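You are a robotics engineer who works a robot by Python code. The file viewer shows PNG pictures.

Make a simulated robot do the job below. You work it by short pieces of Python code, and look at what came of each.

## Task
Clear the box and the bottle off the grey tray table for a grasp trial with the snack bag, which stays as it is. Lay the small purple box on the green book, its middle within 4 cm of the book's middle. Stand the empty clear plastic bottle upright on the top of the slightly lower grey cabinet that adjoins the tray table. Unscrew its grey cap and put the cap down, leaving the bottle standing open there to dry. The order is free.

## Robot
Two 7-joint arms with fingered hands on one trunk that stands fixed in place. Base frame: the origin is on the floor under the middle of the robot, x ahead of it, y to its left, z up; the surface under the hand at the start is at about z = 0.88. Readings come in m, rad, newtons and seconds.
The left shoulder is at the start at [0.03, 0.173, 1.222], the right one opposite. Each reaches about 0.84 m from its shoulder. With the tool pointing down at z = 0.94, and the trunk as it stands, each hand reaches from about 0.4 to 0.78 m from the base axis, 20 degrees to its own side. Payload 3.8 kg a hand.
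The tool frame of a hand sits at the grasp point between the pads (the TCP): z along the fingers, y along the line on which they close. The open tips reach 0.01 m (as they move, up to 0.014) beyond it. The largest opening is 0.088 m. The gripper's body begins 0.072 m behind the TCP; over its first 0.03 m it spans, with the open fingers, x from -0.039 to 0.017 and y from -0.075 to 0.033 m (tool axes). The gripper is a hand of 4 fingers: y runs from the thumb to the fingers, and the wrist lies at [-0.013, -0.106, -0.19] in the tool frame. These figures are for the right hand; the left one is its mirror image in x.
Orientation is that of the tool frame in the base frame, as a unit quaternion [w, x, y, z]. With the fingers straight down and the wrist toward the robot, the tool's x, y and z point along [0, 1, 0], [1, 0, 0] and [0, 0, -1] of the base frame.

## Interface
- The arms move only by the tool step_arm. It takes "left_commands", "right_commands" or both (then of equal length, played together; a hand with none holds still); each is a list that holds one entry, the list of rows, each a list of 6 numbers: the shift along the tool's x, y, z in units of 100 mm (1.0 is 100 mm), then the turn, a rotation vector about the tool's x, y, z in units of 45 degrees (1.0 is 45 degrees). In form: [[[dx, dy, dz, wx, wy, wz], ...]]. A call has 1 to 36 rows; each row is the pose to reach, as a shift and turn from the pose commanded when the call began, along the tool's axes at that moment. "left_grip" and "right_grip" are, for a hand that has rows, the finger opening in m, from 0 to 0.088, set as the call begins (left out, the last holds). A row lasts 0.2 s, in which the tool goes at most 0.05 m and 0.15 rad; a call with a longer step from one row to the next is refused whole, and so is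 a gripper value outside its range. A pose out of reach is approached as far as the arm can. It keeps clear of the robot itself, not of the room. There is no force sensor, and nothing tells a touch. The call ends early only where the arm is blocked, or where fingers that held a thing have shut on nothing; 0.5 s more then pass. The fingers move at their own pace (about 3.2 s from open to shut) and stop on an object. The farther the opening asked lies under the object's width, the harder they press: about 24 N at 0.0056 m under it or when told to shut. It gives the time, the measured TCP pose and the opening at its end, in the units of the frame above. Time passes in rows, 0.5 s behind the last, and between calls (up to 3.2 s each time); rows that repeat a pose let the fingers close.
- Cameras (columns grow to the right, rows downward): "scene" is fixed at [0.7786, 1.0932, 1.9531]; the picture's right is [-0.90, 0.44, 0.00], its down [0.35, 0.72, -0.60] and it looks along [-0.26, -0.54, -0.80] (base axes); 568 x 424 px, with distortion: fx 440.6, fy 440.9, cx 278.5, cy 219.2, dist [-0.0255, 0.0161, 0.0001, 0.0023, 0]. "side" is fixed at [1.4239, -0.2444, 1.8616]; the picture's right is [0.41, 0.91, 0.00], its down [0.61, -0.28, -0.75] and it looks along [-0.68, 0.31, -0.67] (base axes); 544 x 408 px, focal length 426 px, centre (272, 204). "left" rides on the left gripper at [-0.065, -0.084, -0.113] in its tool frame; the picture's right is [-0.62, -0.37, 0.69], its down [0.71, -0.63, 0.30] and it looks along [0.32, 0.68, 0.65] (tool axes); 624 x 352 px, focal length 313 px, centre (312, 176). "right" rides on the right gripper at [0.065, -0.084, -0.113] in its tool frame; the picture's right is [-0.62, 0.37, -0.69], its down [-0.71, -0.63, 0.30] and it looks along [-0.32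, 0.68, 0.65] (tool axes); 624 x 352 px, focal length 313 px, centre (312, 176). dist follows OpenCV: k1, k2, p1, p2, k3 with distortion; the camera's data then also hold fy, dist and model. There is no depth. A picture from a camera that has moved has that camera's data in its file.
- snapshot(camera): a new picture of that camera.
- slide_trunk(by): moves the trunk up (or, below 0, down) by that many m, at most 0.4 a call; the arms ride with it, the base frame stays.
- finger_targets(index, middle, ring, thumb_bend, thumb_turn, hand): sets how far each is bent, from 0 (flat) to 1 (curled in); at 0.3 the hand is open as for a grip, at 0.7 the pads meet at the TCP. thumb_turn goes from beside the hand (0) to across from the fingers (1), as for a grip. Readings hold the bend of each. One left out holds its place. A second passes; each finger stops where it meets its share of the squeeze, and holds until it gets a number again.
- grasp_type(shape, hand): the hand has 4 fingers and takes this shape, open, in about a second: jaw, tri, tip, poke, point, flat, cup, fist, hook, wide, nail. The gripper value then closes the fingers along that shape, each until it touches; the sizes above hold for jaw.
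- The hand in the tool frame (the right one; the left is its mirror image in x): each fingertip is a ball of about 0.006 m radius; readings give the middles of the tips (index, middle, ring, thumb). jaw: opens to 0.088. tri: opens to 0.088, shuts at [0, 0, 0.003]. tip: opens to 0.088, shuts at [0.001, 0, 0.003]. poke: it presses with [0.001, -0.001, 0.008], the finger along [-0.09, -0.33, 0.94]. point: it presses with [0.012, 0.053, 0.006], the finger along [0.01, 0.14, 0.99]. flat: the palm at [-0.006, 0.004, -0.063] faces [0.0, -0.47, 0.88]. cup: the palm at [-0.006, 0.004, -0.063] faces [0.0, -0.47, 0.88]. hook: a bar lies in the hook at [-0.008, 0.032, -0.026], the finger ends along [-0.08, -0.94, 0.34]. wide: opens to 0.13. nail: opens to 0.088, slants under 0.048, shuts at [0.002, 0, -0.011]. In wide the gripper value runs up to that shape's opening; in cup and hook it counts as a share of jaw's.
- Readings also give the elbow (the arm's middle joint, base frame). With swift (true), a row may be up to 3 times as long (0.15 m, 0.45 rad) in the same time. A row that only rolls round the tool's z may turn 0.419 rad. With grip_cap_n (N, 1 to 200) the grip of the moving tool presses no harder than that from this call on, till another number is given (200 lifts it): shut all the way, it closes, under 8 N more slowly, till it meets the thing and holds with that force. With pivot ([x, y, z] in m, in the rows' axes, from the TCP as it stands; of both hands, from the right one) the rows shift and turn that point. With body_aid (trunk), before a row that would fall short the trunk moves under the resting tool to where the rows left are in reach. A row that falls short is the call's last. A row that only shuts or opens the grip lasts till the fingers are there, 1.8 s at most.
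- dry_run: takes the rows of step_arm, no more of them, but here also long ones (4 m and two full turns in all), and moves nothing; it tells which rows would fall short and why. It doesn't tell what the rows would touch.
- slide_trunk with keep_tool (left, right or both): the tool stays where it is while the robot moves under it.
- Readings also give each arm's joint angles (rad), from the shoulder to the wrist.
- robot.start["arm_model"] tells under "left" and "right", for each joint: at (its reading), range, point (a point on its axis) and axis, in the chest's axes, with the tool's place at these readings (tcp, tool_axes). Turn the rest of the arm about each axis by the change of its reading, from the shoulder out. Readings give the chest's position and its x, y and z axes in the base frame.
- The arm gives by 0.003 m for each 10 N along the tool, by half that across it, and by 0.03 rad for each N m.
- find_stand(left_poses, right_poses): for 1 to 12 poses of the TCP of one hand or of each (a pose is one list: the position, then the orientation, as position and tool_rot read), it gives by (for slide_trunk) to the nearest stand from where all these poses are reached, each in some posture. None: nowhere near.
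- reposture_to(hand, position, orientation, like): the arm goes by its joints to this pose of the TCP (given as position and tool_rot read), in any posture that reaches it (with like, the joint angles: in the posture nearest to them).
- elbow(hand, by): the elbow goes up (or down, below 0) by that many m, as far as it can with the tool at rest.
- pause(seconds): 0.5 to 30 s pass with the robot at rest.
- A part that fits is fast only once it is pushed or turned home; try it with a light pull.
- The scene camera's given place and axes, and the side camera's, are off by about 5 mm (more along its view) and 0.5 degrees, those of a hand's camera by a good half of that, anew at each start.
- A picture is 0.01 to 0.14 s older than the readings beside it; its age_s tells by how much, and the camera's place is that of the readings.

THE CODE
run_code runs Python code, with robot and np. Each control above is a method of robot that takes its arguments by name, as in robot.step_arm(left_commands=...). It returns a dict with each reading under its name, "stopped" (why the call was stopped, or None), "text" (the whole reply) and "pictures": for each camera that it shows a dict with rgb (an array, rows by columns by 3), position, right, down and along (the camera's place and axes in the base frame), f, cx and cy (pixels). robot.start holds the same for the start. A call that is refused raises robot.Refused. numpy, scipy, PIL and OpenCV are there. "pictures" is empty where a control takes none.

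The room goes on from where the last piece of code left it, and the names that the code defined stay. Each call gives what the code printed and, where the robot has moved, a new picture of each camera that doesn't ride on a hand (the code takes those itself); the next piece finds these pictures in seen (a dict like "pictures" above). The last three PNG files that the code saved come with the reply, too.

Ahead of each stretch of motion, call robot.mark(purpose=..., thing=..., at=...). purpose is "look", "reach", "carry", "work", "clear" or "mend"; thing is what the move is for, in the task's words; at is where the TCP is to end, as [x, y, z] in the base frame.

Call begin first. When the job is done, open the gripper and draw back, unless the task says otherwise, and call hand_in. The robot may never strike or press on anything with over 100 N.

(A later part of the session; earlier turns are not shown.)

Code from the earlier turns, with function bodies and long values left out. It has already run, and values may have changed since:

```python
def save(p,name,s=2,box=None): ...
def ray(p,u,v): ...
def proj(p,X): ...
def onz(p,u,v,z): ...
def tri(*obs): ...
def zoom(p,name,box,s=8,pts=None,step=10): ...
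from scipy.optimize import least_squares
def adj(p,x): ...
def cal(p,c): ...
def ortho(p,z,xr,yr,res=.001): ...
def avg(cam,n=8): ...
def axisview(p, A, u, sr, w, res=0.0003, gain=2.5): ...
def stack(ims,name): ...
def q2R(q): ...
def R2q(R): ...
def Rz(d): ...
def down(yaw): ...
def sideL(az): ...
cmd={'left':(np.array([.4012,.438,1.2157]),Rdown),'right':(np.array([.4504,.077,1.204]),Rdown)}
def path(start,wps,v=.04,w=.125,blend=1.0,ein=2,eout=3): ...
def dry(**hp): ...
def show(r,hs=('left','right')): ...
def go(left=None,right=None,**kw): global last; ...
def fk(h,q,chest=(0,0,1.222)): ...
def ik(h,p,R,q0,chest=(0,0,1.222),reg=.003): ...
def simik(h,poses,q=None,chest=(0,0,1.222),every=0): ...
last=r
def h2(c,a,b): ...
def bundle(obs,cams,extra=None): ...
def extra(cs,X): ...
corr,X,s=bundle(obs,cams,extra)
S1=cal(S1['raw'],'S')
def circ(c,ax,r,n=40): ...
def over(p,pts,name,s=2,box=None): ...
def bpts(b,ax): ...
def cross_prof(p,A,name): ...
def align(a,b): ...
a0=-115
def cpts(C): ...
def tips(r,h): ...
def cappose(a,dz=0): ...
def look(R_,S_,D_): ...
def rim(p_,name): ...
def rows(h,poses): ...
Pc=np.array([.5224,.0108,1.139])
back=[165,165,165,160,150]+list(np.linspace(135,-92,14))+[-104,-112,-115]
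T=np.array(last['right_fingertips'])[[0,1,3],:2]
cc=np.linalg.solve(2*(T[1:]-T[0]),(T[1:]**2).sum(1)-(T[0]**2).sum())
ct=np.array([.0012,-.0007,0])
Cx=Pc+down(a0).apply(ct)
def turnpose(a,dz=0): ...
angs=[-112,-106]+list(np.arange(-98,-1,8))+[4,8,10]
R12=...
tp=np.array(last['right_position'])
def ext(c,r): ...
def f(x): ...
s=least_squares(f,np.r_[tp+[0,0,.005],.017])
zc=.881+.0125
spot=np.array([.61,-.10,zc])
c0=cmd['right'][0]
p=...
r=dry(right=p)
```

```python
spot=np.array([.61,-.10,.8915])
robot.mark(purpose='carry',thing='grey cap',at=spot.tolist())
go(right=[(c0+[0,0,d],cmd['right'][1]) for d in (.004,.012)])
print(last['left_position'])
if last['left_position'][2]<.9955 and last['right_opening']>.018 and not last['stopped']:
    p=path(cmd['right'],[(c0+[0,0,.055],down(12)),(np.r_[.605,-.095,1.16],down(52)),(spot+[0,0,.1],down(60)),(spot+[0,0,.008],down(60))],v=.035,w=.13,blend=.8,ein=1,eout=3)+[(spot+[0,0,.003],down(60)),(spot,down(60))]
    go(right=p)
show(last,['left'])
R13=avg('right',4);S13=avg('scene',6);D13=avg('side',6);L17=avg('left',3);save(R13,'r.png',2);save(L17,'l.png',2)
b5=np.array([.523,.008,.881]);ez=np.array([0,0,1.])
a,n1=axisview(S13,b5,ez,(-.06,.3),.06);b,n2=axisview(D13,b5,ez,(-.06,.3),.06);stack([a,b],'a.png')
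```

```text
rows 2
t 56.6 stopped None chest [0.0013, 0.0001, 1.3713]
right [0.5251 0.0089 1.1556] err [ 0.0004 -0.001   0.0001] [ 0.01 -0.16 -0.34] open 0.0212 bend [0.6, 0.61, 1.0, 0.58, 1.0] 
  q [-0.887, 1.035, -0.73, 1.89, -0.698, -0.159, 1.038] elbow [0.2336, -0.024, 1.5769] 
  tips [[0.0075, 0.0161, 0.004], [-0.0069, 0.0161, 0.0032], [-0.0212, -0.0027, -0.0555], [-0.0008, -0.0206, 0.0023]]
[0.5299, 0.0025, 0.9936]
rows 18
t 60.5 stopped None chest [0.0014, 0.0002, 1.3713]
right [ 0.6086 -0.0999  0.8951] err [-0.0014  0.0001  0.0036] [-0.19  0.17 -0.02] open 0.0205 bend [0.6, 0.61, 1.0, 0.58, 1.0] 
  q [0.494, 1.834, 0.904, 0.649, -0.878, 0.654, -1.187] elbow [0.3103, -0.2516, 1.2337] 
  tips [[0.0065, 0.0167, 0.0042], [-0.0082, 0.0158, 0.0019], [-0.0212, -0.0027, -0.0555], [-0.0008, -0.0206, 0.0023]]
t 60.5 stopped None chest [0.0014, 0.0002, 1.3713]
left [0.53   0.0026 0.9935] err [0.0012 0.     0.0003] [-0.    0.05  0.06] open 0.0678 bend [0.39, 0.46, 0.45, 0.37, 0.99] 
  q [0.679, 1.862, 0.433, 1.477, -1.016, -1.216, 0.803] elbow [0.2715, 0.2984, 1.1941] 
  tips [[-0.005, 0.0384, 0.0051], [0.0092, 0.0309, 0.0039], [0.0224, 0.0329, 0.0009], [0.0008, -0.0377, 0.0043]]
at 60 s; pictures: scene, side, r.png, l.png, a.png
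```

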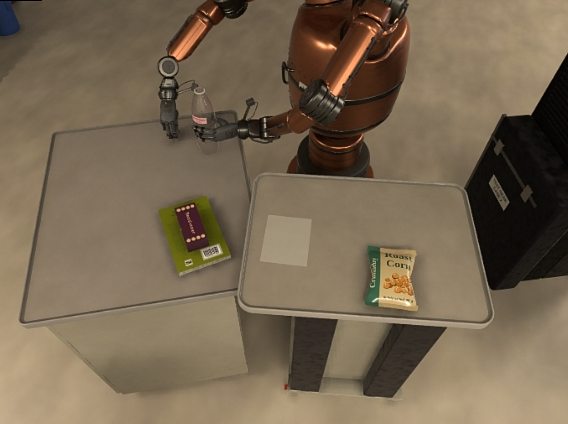

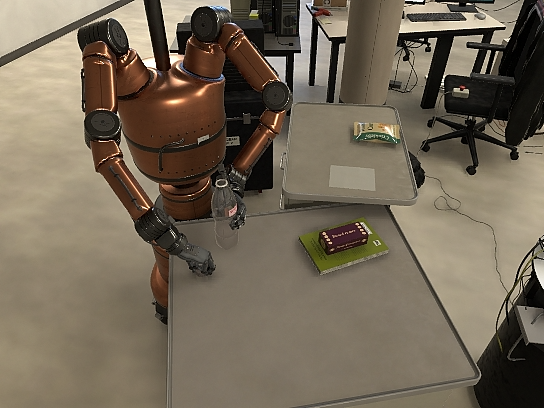

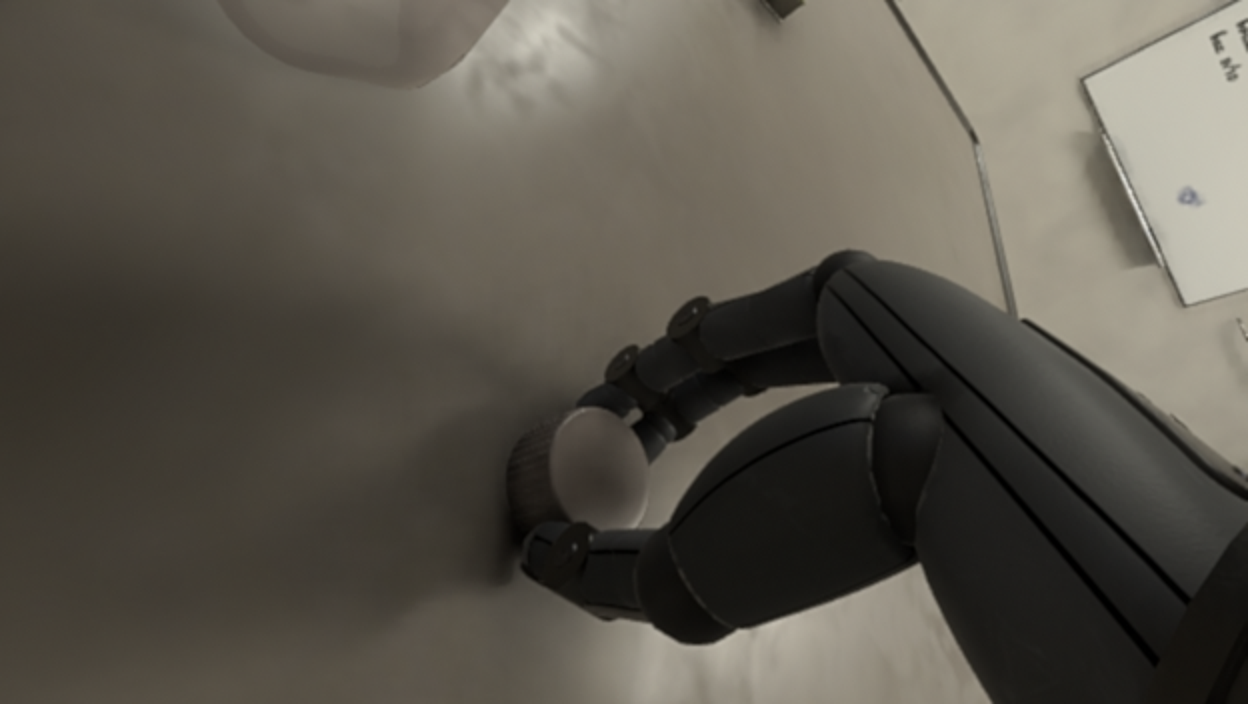

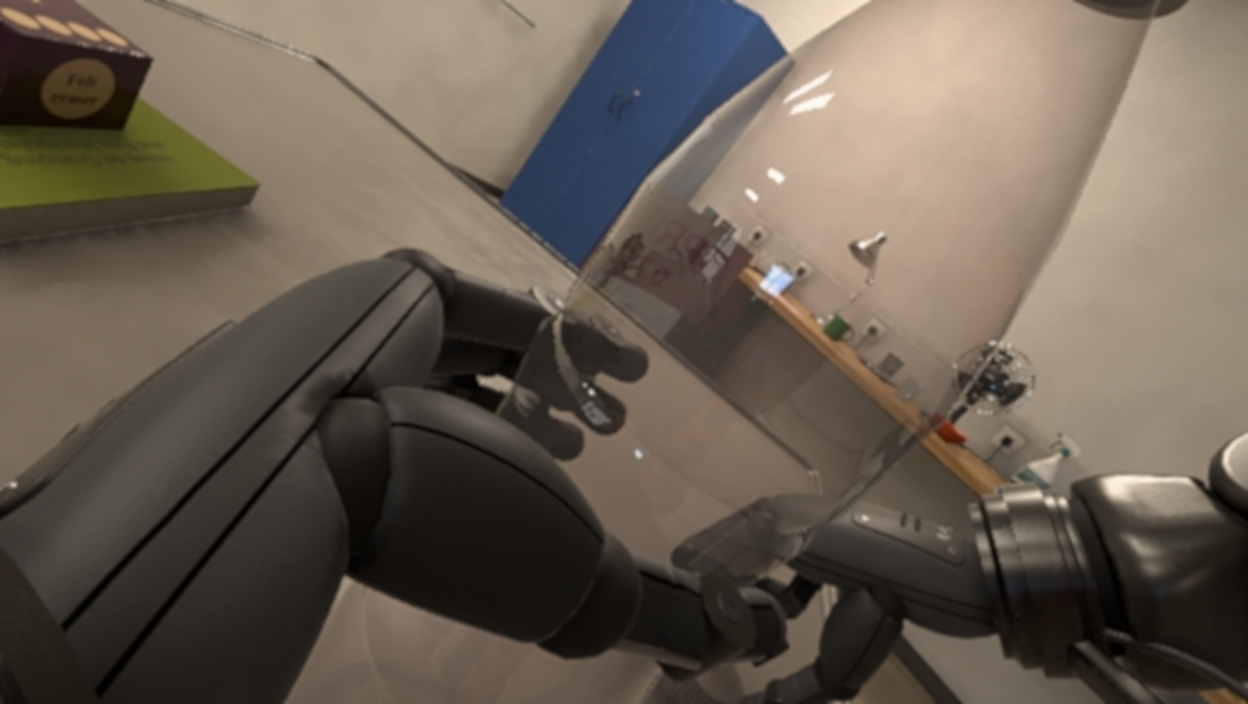

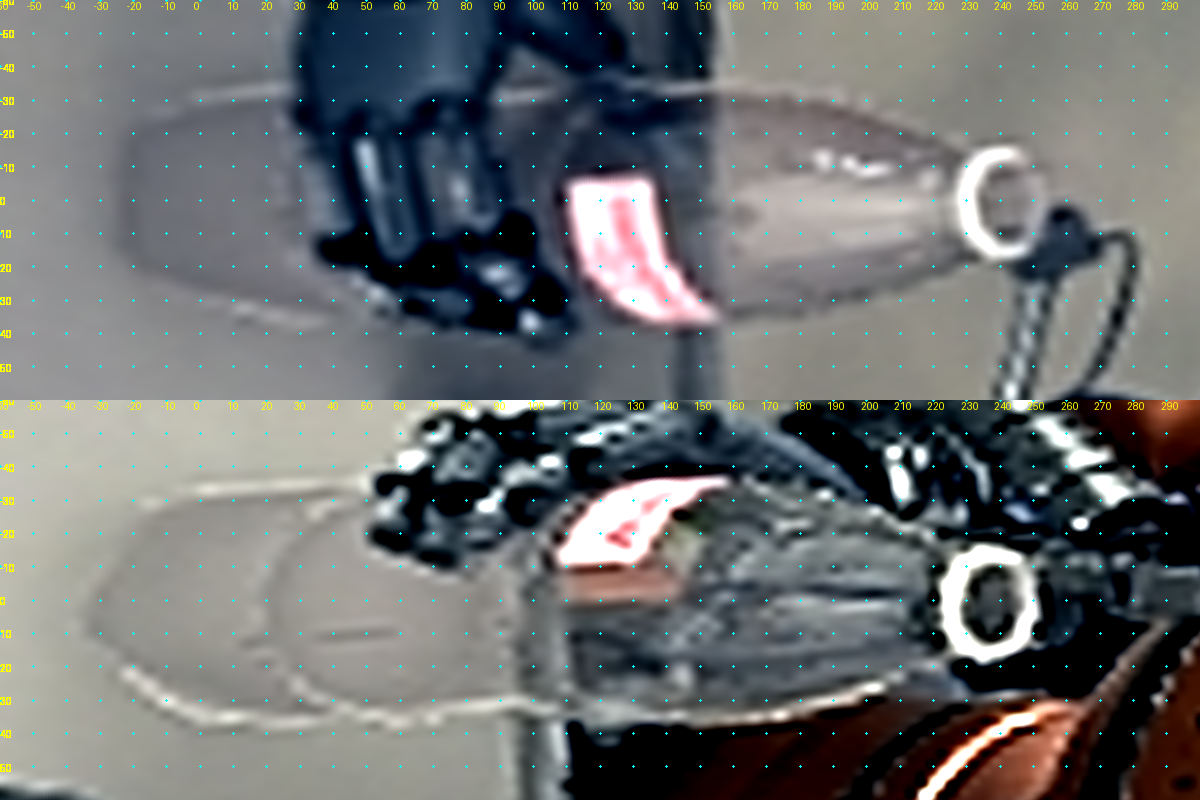

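```python
lp,lR=cmd['left'];zt=lR.apply([0,0,1]);zt[2]=0;yt=np.array([-zt[1],zt[0],0])
lend=lp-.12*zt-.002*yt+[0,0,.06];rend=spot+[0,-.05,.17]
robot.mark(purpose='clear',thing='clear plastic bottle and grey cap',at=lend.tolist())
go(left=[cmd['left']],right=[cmd['right']],left_grip=.088,right_grip=.055)
R14=avg('right',3);S14=avg('scene',6);D14=avg('side',6);L18=avg('left',3);save(R14,'r.png',2);save(L18,'l.png',2)
a,n1=axisview(S14,b5,ez,(-.06,.3),.06);b,n2=axisview(D14,b5,ez,(-.06,.3),.06);stack([a,b],'a.png')
```

```text
rows 1
t 61.9 stopped None chest [0.0014, 0.0001, 1.3713]
left [0.5299 0.0025 0.9936] err [ 0.0011 -0.0001  0.0004] [-0.    0.05  0.06] open 0.0858 bend [0.3, 0.3, 0.3, 0.1, 0.98] 
  q [0.679, 1.862, 0.433, 1.477, -1.016, -1.216, 0.803] elbow [0.2715, 0.2984, 1.1941] 
  tips [[-0.0061, 0.05, 0.0019], [0.0101, 0.0502, 0.003], [0.023, 0.0502, 0.0001], [0.0002, -0.0508, 0.0014]]
right [ 0.6096 -0.1009  0.8929] err [-0.0004 -0.0009  0.0014] [-0.19  0.17 -0.02] open 0.0573 bend [0.45, 0.45, 0.95, 0.43, 0.99] 
  q [0.492, 1.836, 0.906, 0.641, -0.876, 0.658, -1.192] elbow [0.3115, -0.2496, 1.2338] 
  tips [[0.0072, 0.0336, 0.0034], [-0.0066, 0.0333, 0.0031], [-0.0213, -0.0057, -0.0467], [-0.0001, -0.035, 0.0029]]
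at 62 s; pictures: scene, side, r.png, l.png, a.png
```

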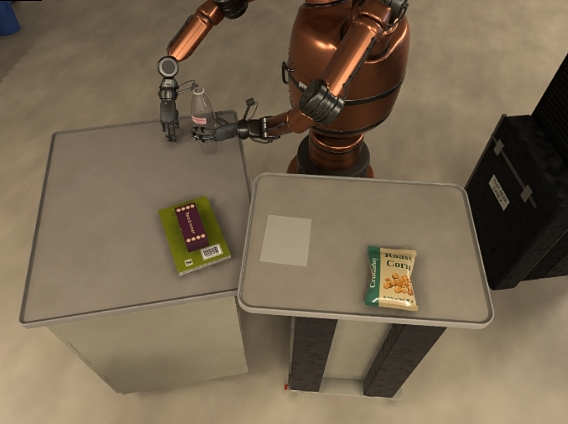

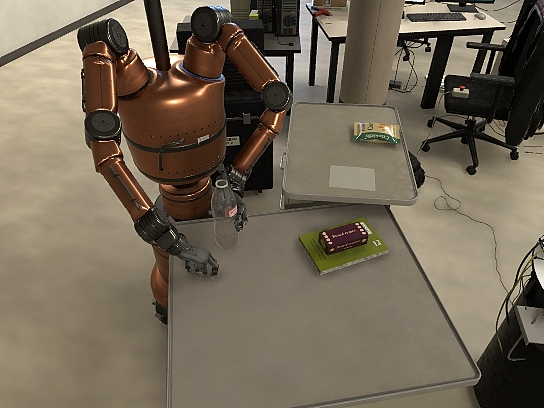

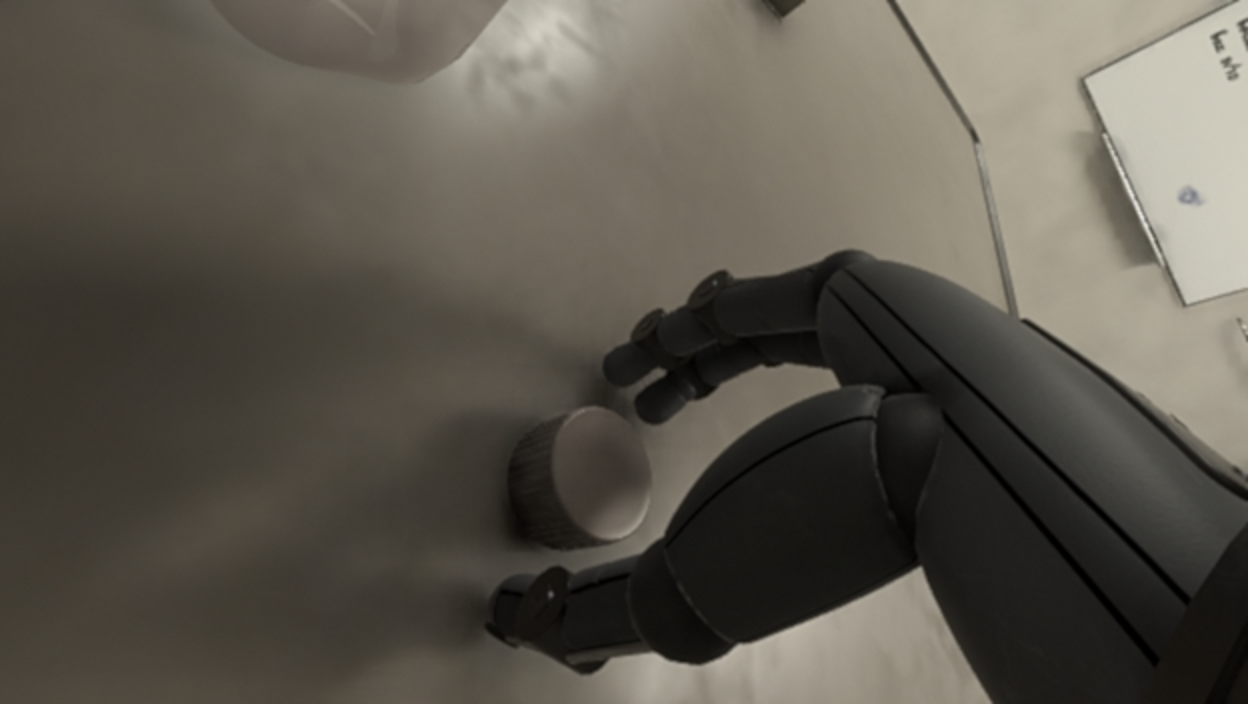

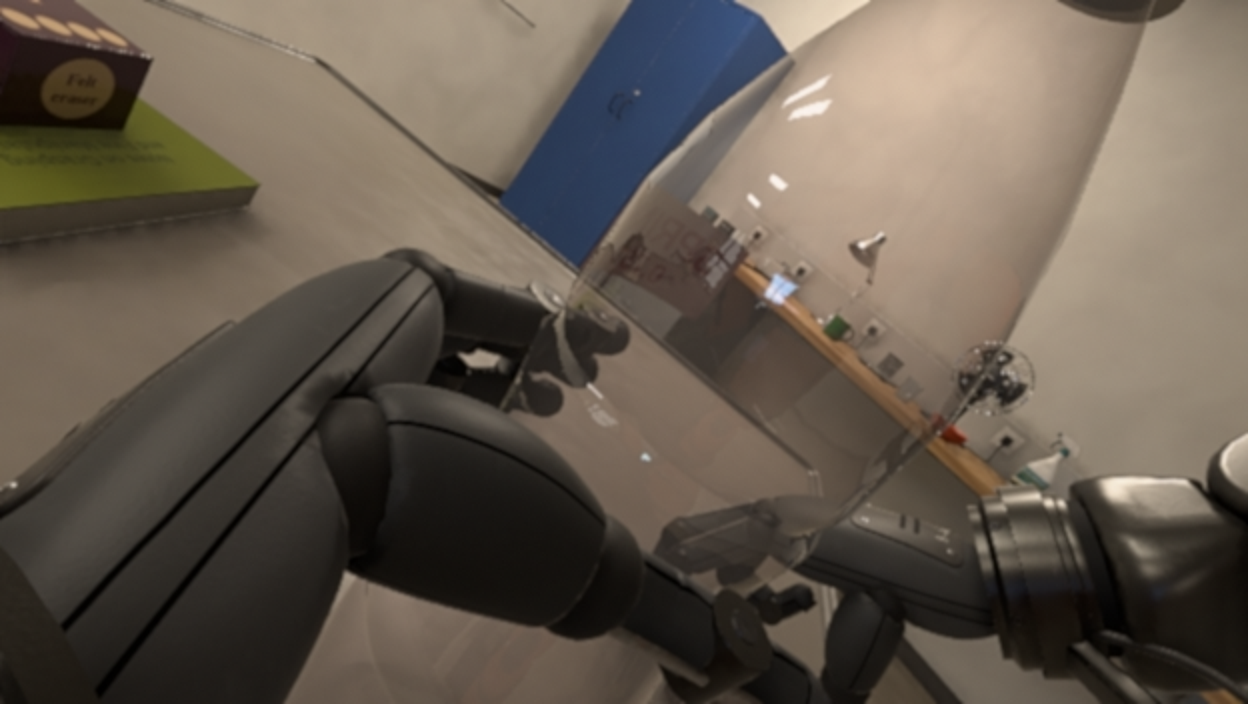

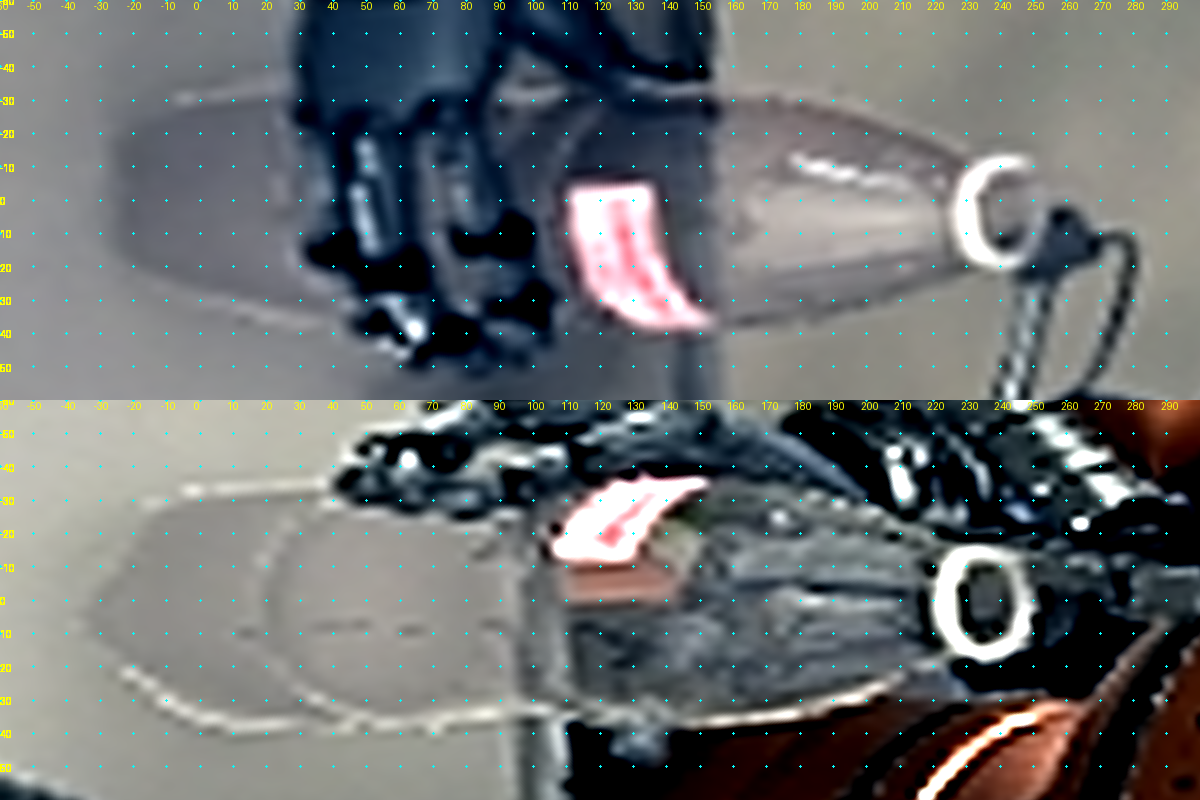

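```python
pl_=path(cmd['left'],[(lp-.085*zt-.002*yt,lR),(lend,lR)],v=.022,blend=.7,ein=2,eout=2)
pr_=path(cmd['right'],[(spot+[0,0,.06],down(60)),(rend,down(60))],v=.028,blend=.7,ein=2,eout=2)
n=max(len(pl_),len(pr_));pl_+=[pl_[-1]]*(n-len(pl_));pr_+=[pr_[-1]]*(n-len(pr_))
r=dry(left=pl_,right=pr_)
if 'every row is in reach' in r['text']:
    go(left=pl_,right=pr_,right_grip=.088)
    R15=avg('right',3);S15=avg('scene',6);D15=avg('side',6);L19=avg('left',3);save(R15,'r.png',2);save(L19,'l.png',2);save(D15,'a.png',4,(160,100,430,310))
    bc=np.mean([onz(S15,*uv,.9397) for uv in [(191.8,205.5),(178,209.8),(202.5,235.3),(188,239.9)]],0)
    print('box-book',bc-np.mean([X['book'+k] for k in 'ABCD'],0))
    for nme,(x0,y0,x1,y1) in dict(box=(175,205,230,275),bag=(360,240,425,315)).items(): print(nme,np.abs(S15['rgb'][y0:y1,x0:x1]-S1['rgb'][y0:y1,x0:x1]).mean())
```

```text
every row is in reach
left fingertips at the last pose, as now bent (base frame): [[0.505, 0.126, 1.061], [0.506, 0.127, 1.046], [0.505, 0.13, 1.034], [0.42, 0.073, 1.051]]
right fingertips at the last pose, as now bent (base frame): [[0.621, -0.118, 1.059], [0.632, -0.126, 1.059], [0.625, -0.166, 1.109], [0.592, -0.181, 1.059]]
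rows 9
t 64.2 stopped None chest [0.0004, -0.0002, 1.3721]
left [0.4619 0.1003 1.0514] err [ 0.0002 -0.0018 -0.0018] [-0.    0.05  0.06] open 0.0874 bend [0.31, 0.3, 0.3, 0.3, 0.97] 
  q [0.902, 1.55, 0.307, 1.913, -1.114, -1.319, 0.784] elbow [0.2389, 0.397, 1.2628] 
  tips [[-0.0046, 0.0488, 0.0034], [0.0101, 0.0502, 0.003], [0.023, 0.0502, 0.0001], [-0.0001, -0.0498, 0.0007]]
right [ 0.6101 -0.1499  1.0608] err [ 0.0001  0.0001 -0.0007] [-0.19  0.17 -0.02] open 0.0808 bend [0.31, 0.3, 0.95, 0.35, 0.97] 
  q [0.637, 1.367, 0.89, 1.171, -0.895, 0.705, -0.881] elbow [0.3036, -0.35, 1.3576] 
  tips [[0.0079, 0.0501, 0.0019], [-0.0068, 0.0511, 0.0048], [-0.0213, -0.0057, -0.0467], [0.0003, -0.0494, 0.0009]]
box-book [ 0.0003 -0.0027  0.0412]
box 0.7270678210678212
bag 0.44328205128205117
at 70 s; pictures: scene, side, r.png, l.png, a.png
```

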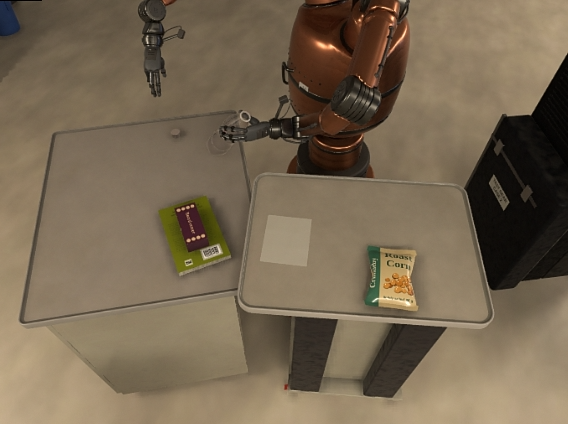

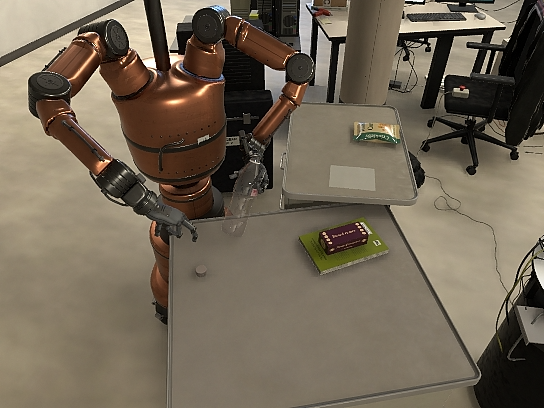

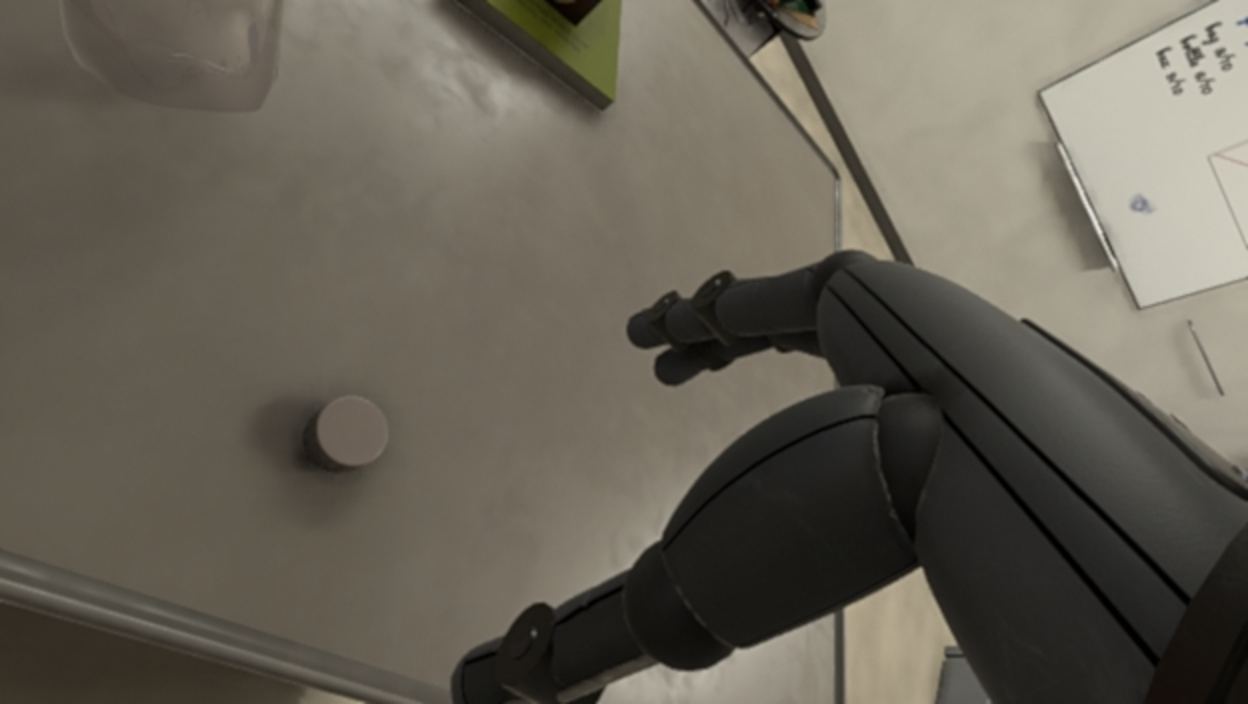

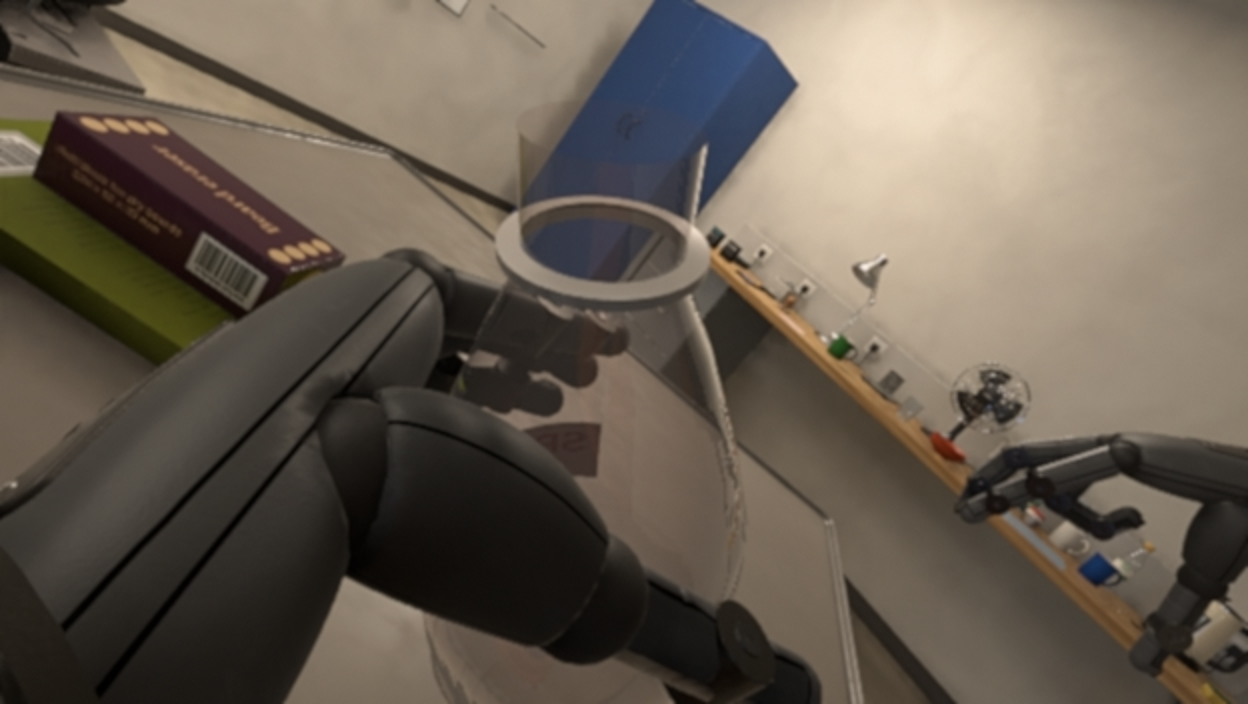

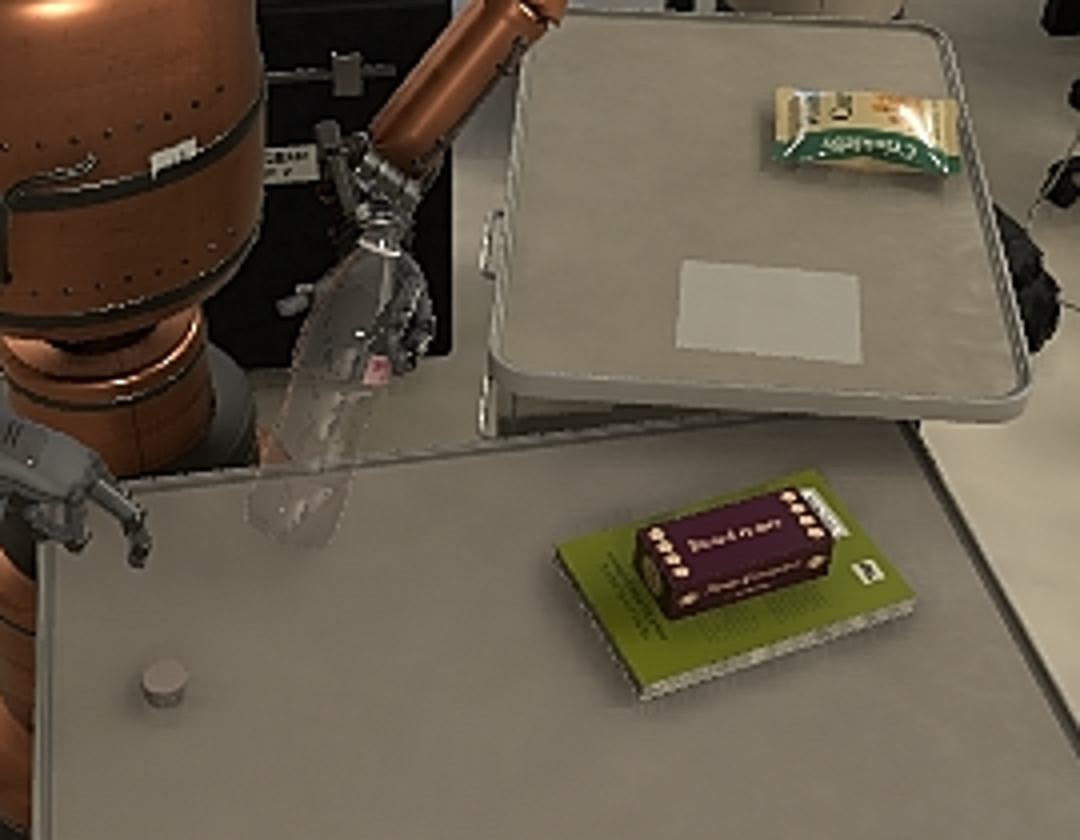

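```python
R16=avg('right',3);S16=avg('scene',8);D16=avg('side',8);L20=avg('left',3)
print(np.abs(L20['rgb']-L19['rgb']).mean(),np.abs(L20['rgb']-L19['rgb'])[90:160,240:360].mean())
zoom(S16,'a.png',(195,85,300,170),11);zoom(D16,'b.png',(205,135,290,245),9);zoom(L20,'l.png',(180,30,440,352),4,step=20)
```

```text
6.467790383806008 6.185026455026454
at 78 s; pictures: a.png, b.png, l.png
```

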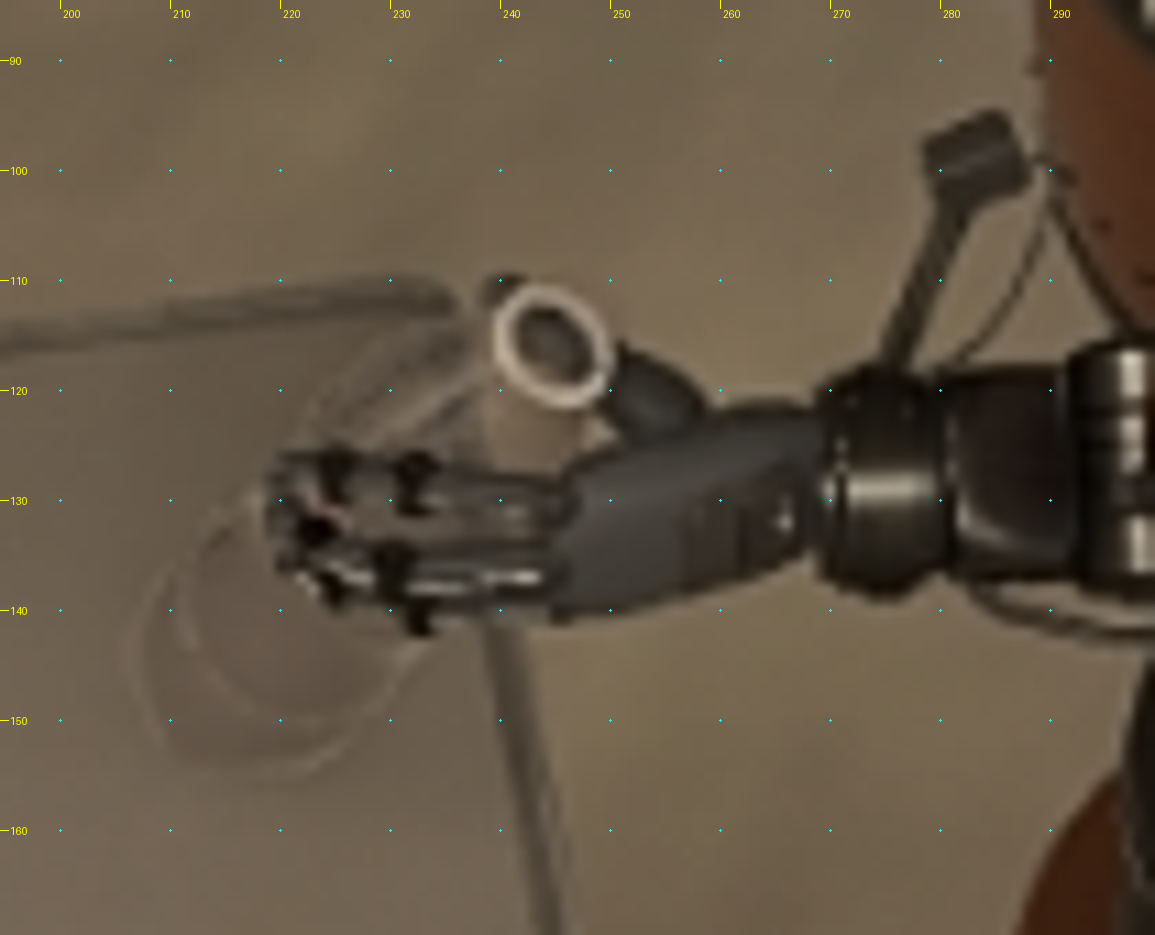

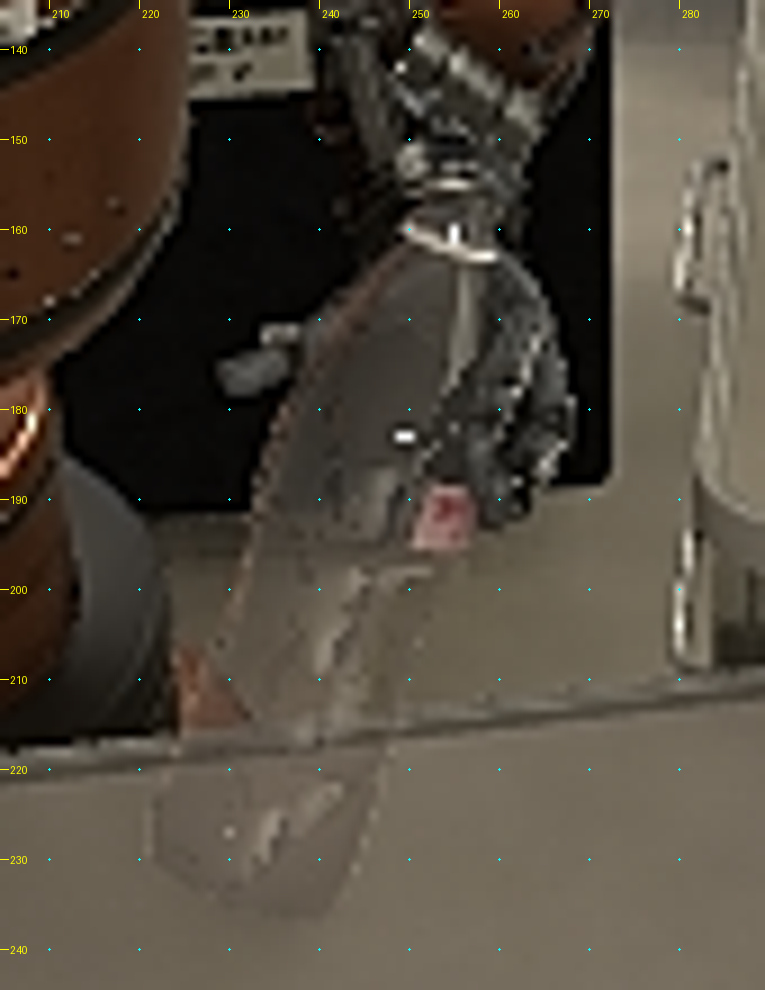

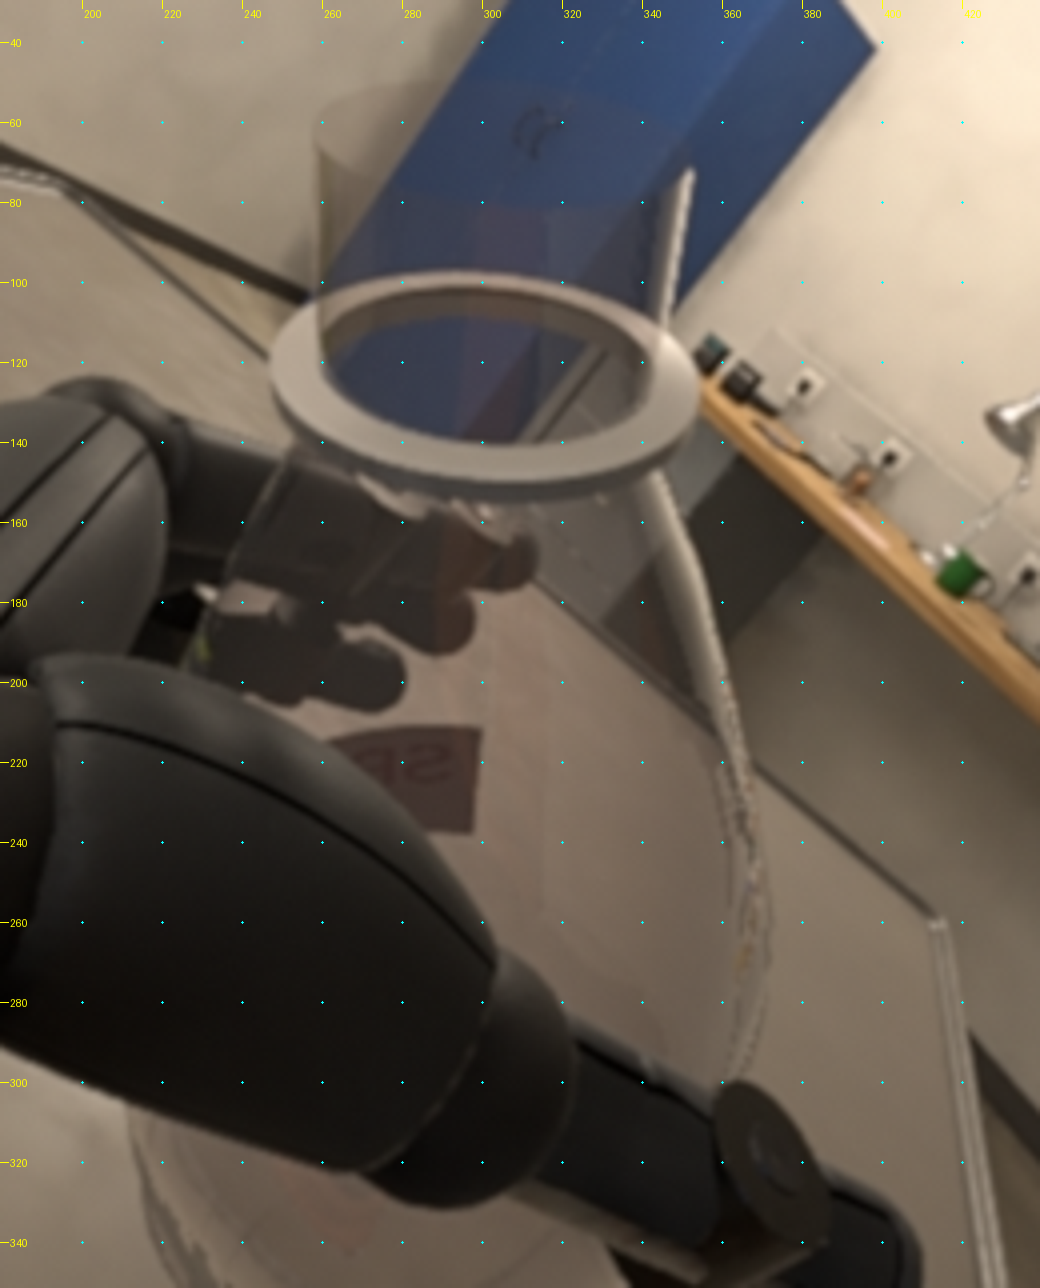

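```python
ring,res=tri((S16,244.8,116),(D16,254.3,161.3),(L20,301,122));print(ring,res)
base,res=tri((S16,217.5,145),(D16,231,232.5));print(base,res,np.linalg.norm(ring-base))
ub=(ring-base)/np.linalg.norm(ring-base);base=ring-.239*ub
print(ub,np.degrees(np.arccos(ub[2])),np.degrees(np.arctan2(ub[1],ub[0])),base)
lp_,lR_=np.array(last['left_position']),q2R(last['left_tool_rot'])
for s_ in (0,.105,.142,.168,.19,.21,.239): print(s_,base+ub*s_,lR_.inv().apply(base+ub*s_-lp_))
prof=[(.003,.028),(.03,.036),(.105,.0325),(.142,.036),(.168,.036),(.19,.031),(.21,.024),(.239,.0175),(.258,.0135)]
over(L20,bpts(base,ub),'l.png');over(R16,bpts(base,ub),'r.png')
a,n1=axisview(S16,base,ub,(-.1,.3),.06);b,n2=axisview(D16,base,ub,(-.1,.3),.06);stack([a,b],'a.png');print(n1,n2)
```

```text
[0.435  0.1439 1.0944] [0.001, 0.0026, 0.0024]
[0.4995 0.0264 0.8976] [0.0046, 0.0046] 0.23817231364049313
[-0.2707  0.4936  0.8265] 34.26089739510826 118.74389062718646 [0.4997 0.026  0.8969]
0 [0.4997 0.026  0.8969] [ 0.1538 -0.0168  0.083 ]
0.105 [0.4713 0.0778 0.9837] [ 0.0674 -0.0079  0.024 ]
0.142 [0.4612 0.0961 1.0143] [ 0.0369 -0.0048  0.0032]
0.168 [0.4542 0.1089 1.0357] [ 0.0156 -0.0026 -0.0114]
0.19 [0.4482 0.1197 1.0539] [-0.0026 -0.0007 -0.0237]
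0.21 [0.4428 0.1296 1.0705] [-0.019  0.001 -0.035]
0.239 [0.435  0.1439 1.0944] [-0.0429  0.0034 -0.0513]
[ 0.4758 -0.6778  0.5606] [-0.5376 -0.7897  0.2955]
at 78 s; pictures: l.png, r.png, a.png
```

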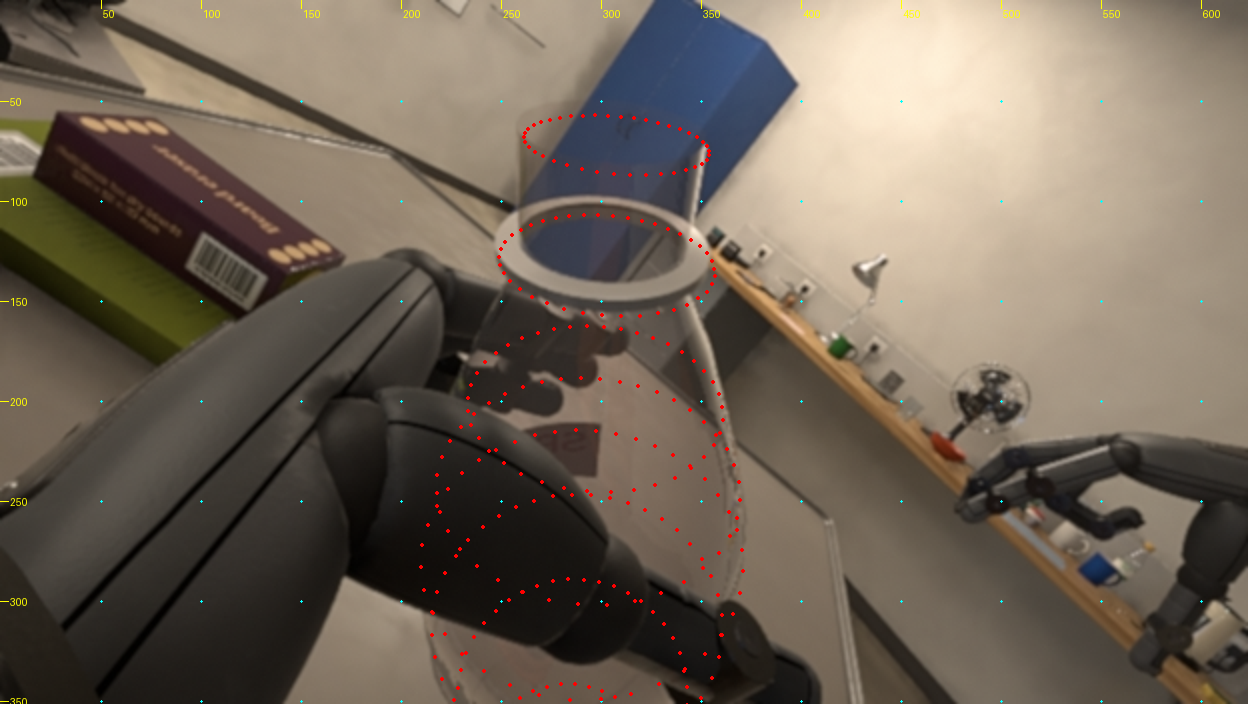

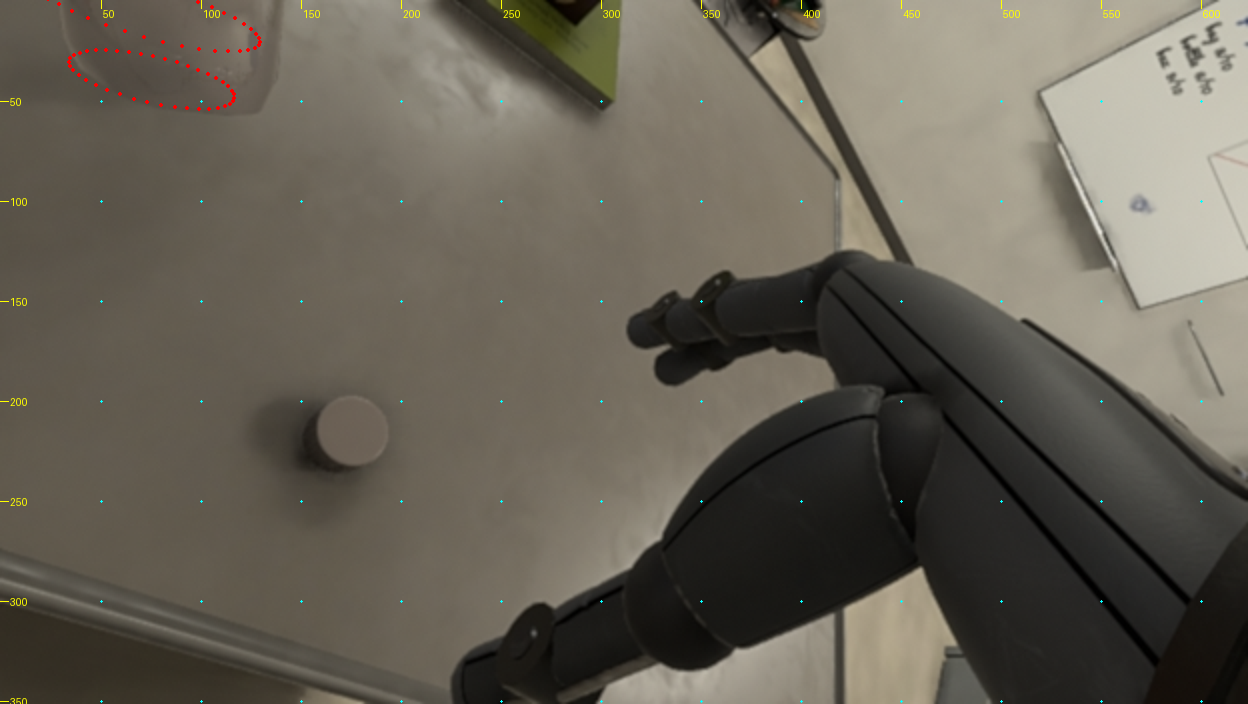

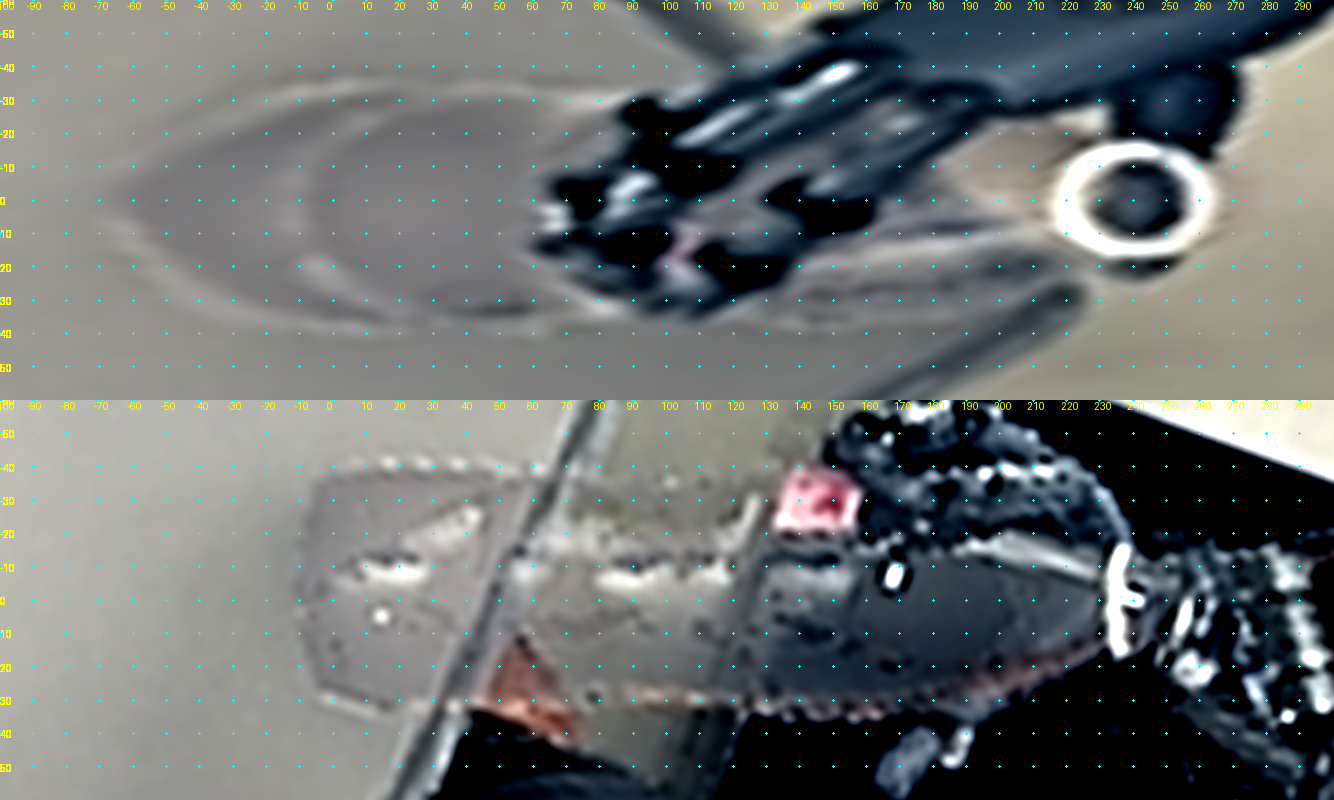

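```python
robot.mark(purpose='mend',thing='clear plastic bottle',at=[.535,-.008,1.055])
go(left=[cmd['left']],left_grip=0.0,grip_cap_n=9)
R17=avg('right',2);S17=avg('scene',5);D17=avg('side',5);L21=avg('left',2)
over(L21,bpts(base,ub),'l.png');over(R17,bpts(base,ub),'r.png',6,(0,0,200,90))
a,n1=axisview(S17,base,ub,(-.1,.3),.06);b,n2=axisview(D17,base,ub,(-.1,.3),.06);stack([a,b],'a.png');print(n1,n2)
```

```text
rows 1
t 80.2 stopped None chest [0.0004, -0.0003, 1.3721]
left [0.462  0.1001 1.0512] err [ 0.0003 -0.002  -0.002 ] [-0.    0.05  0.06] open 0.0728 bend [0.36, 0.46, 0.43, 0.36, 0.98] 
  q [0.902, 1.552, 0.307, 1.911, -1.114, -1.319, 0.785] elbow [0.2384, 0.3991, 1.2626] 
  tips [[-0.0054, 0.0426, 0.0056], [0.0085, 0.0331, 0.0028], [0.0238, 0.0361, -0.001], [-0.0008, -0.0391, 0.0036]]
[ 0.4758 -0.6778  0.5606] [-0.5376 -0.7897  0.2955]
at 84 s; pictures: scene, side, l.png, r.png, a.png
```

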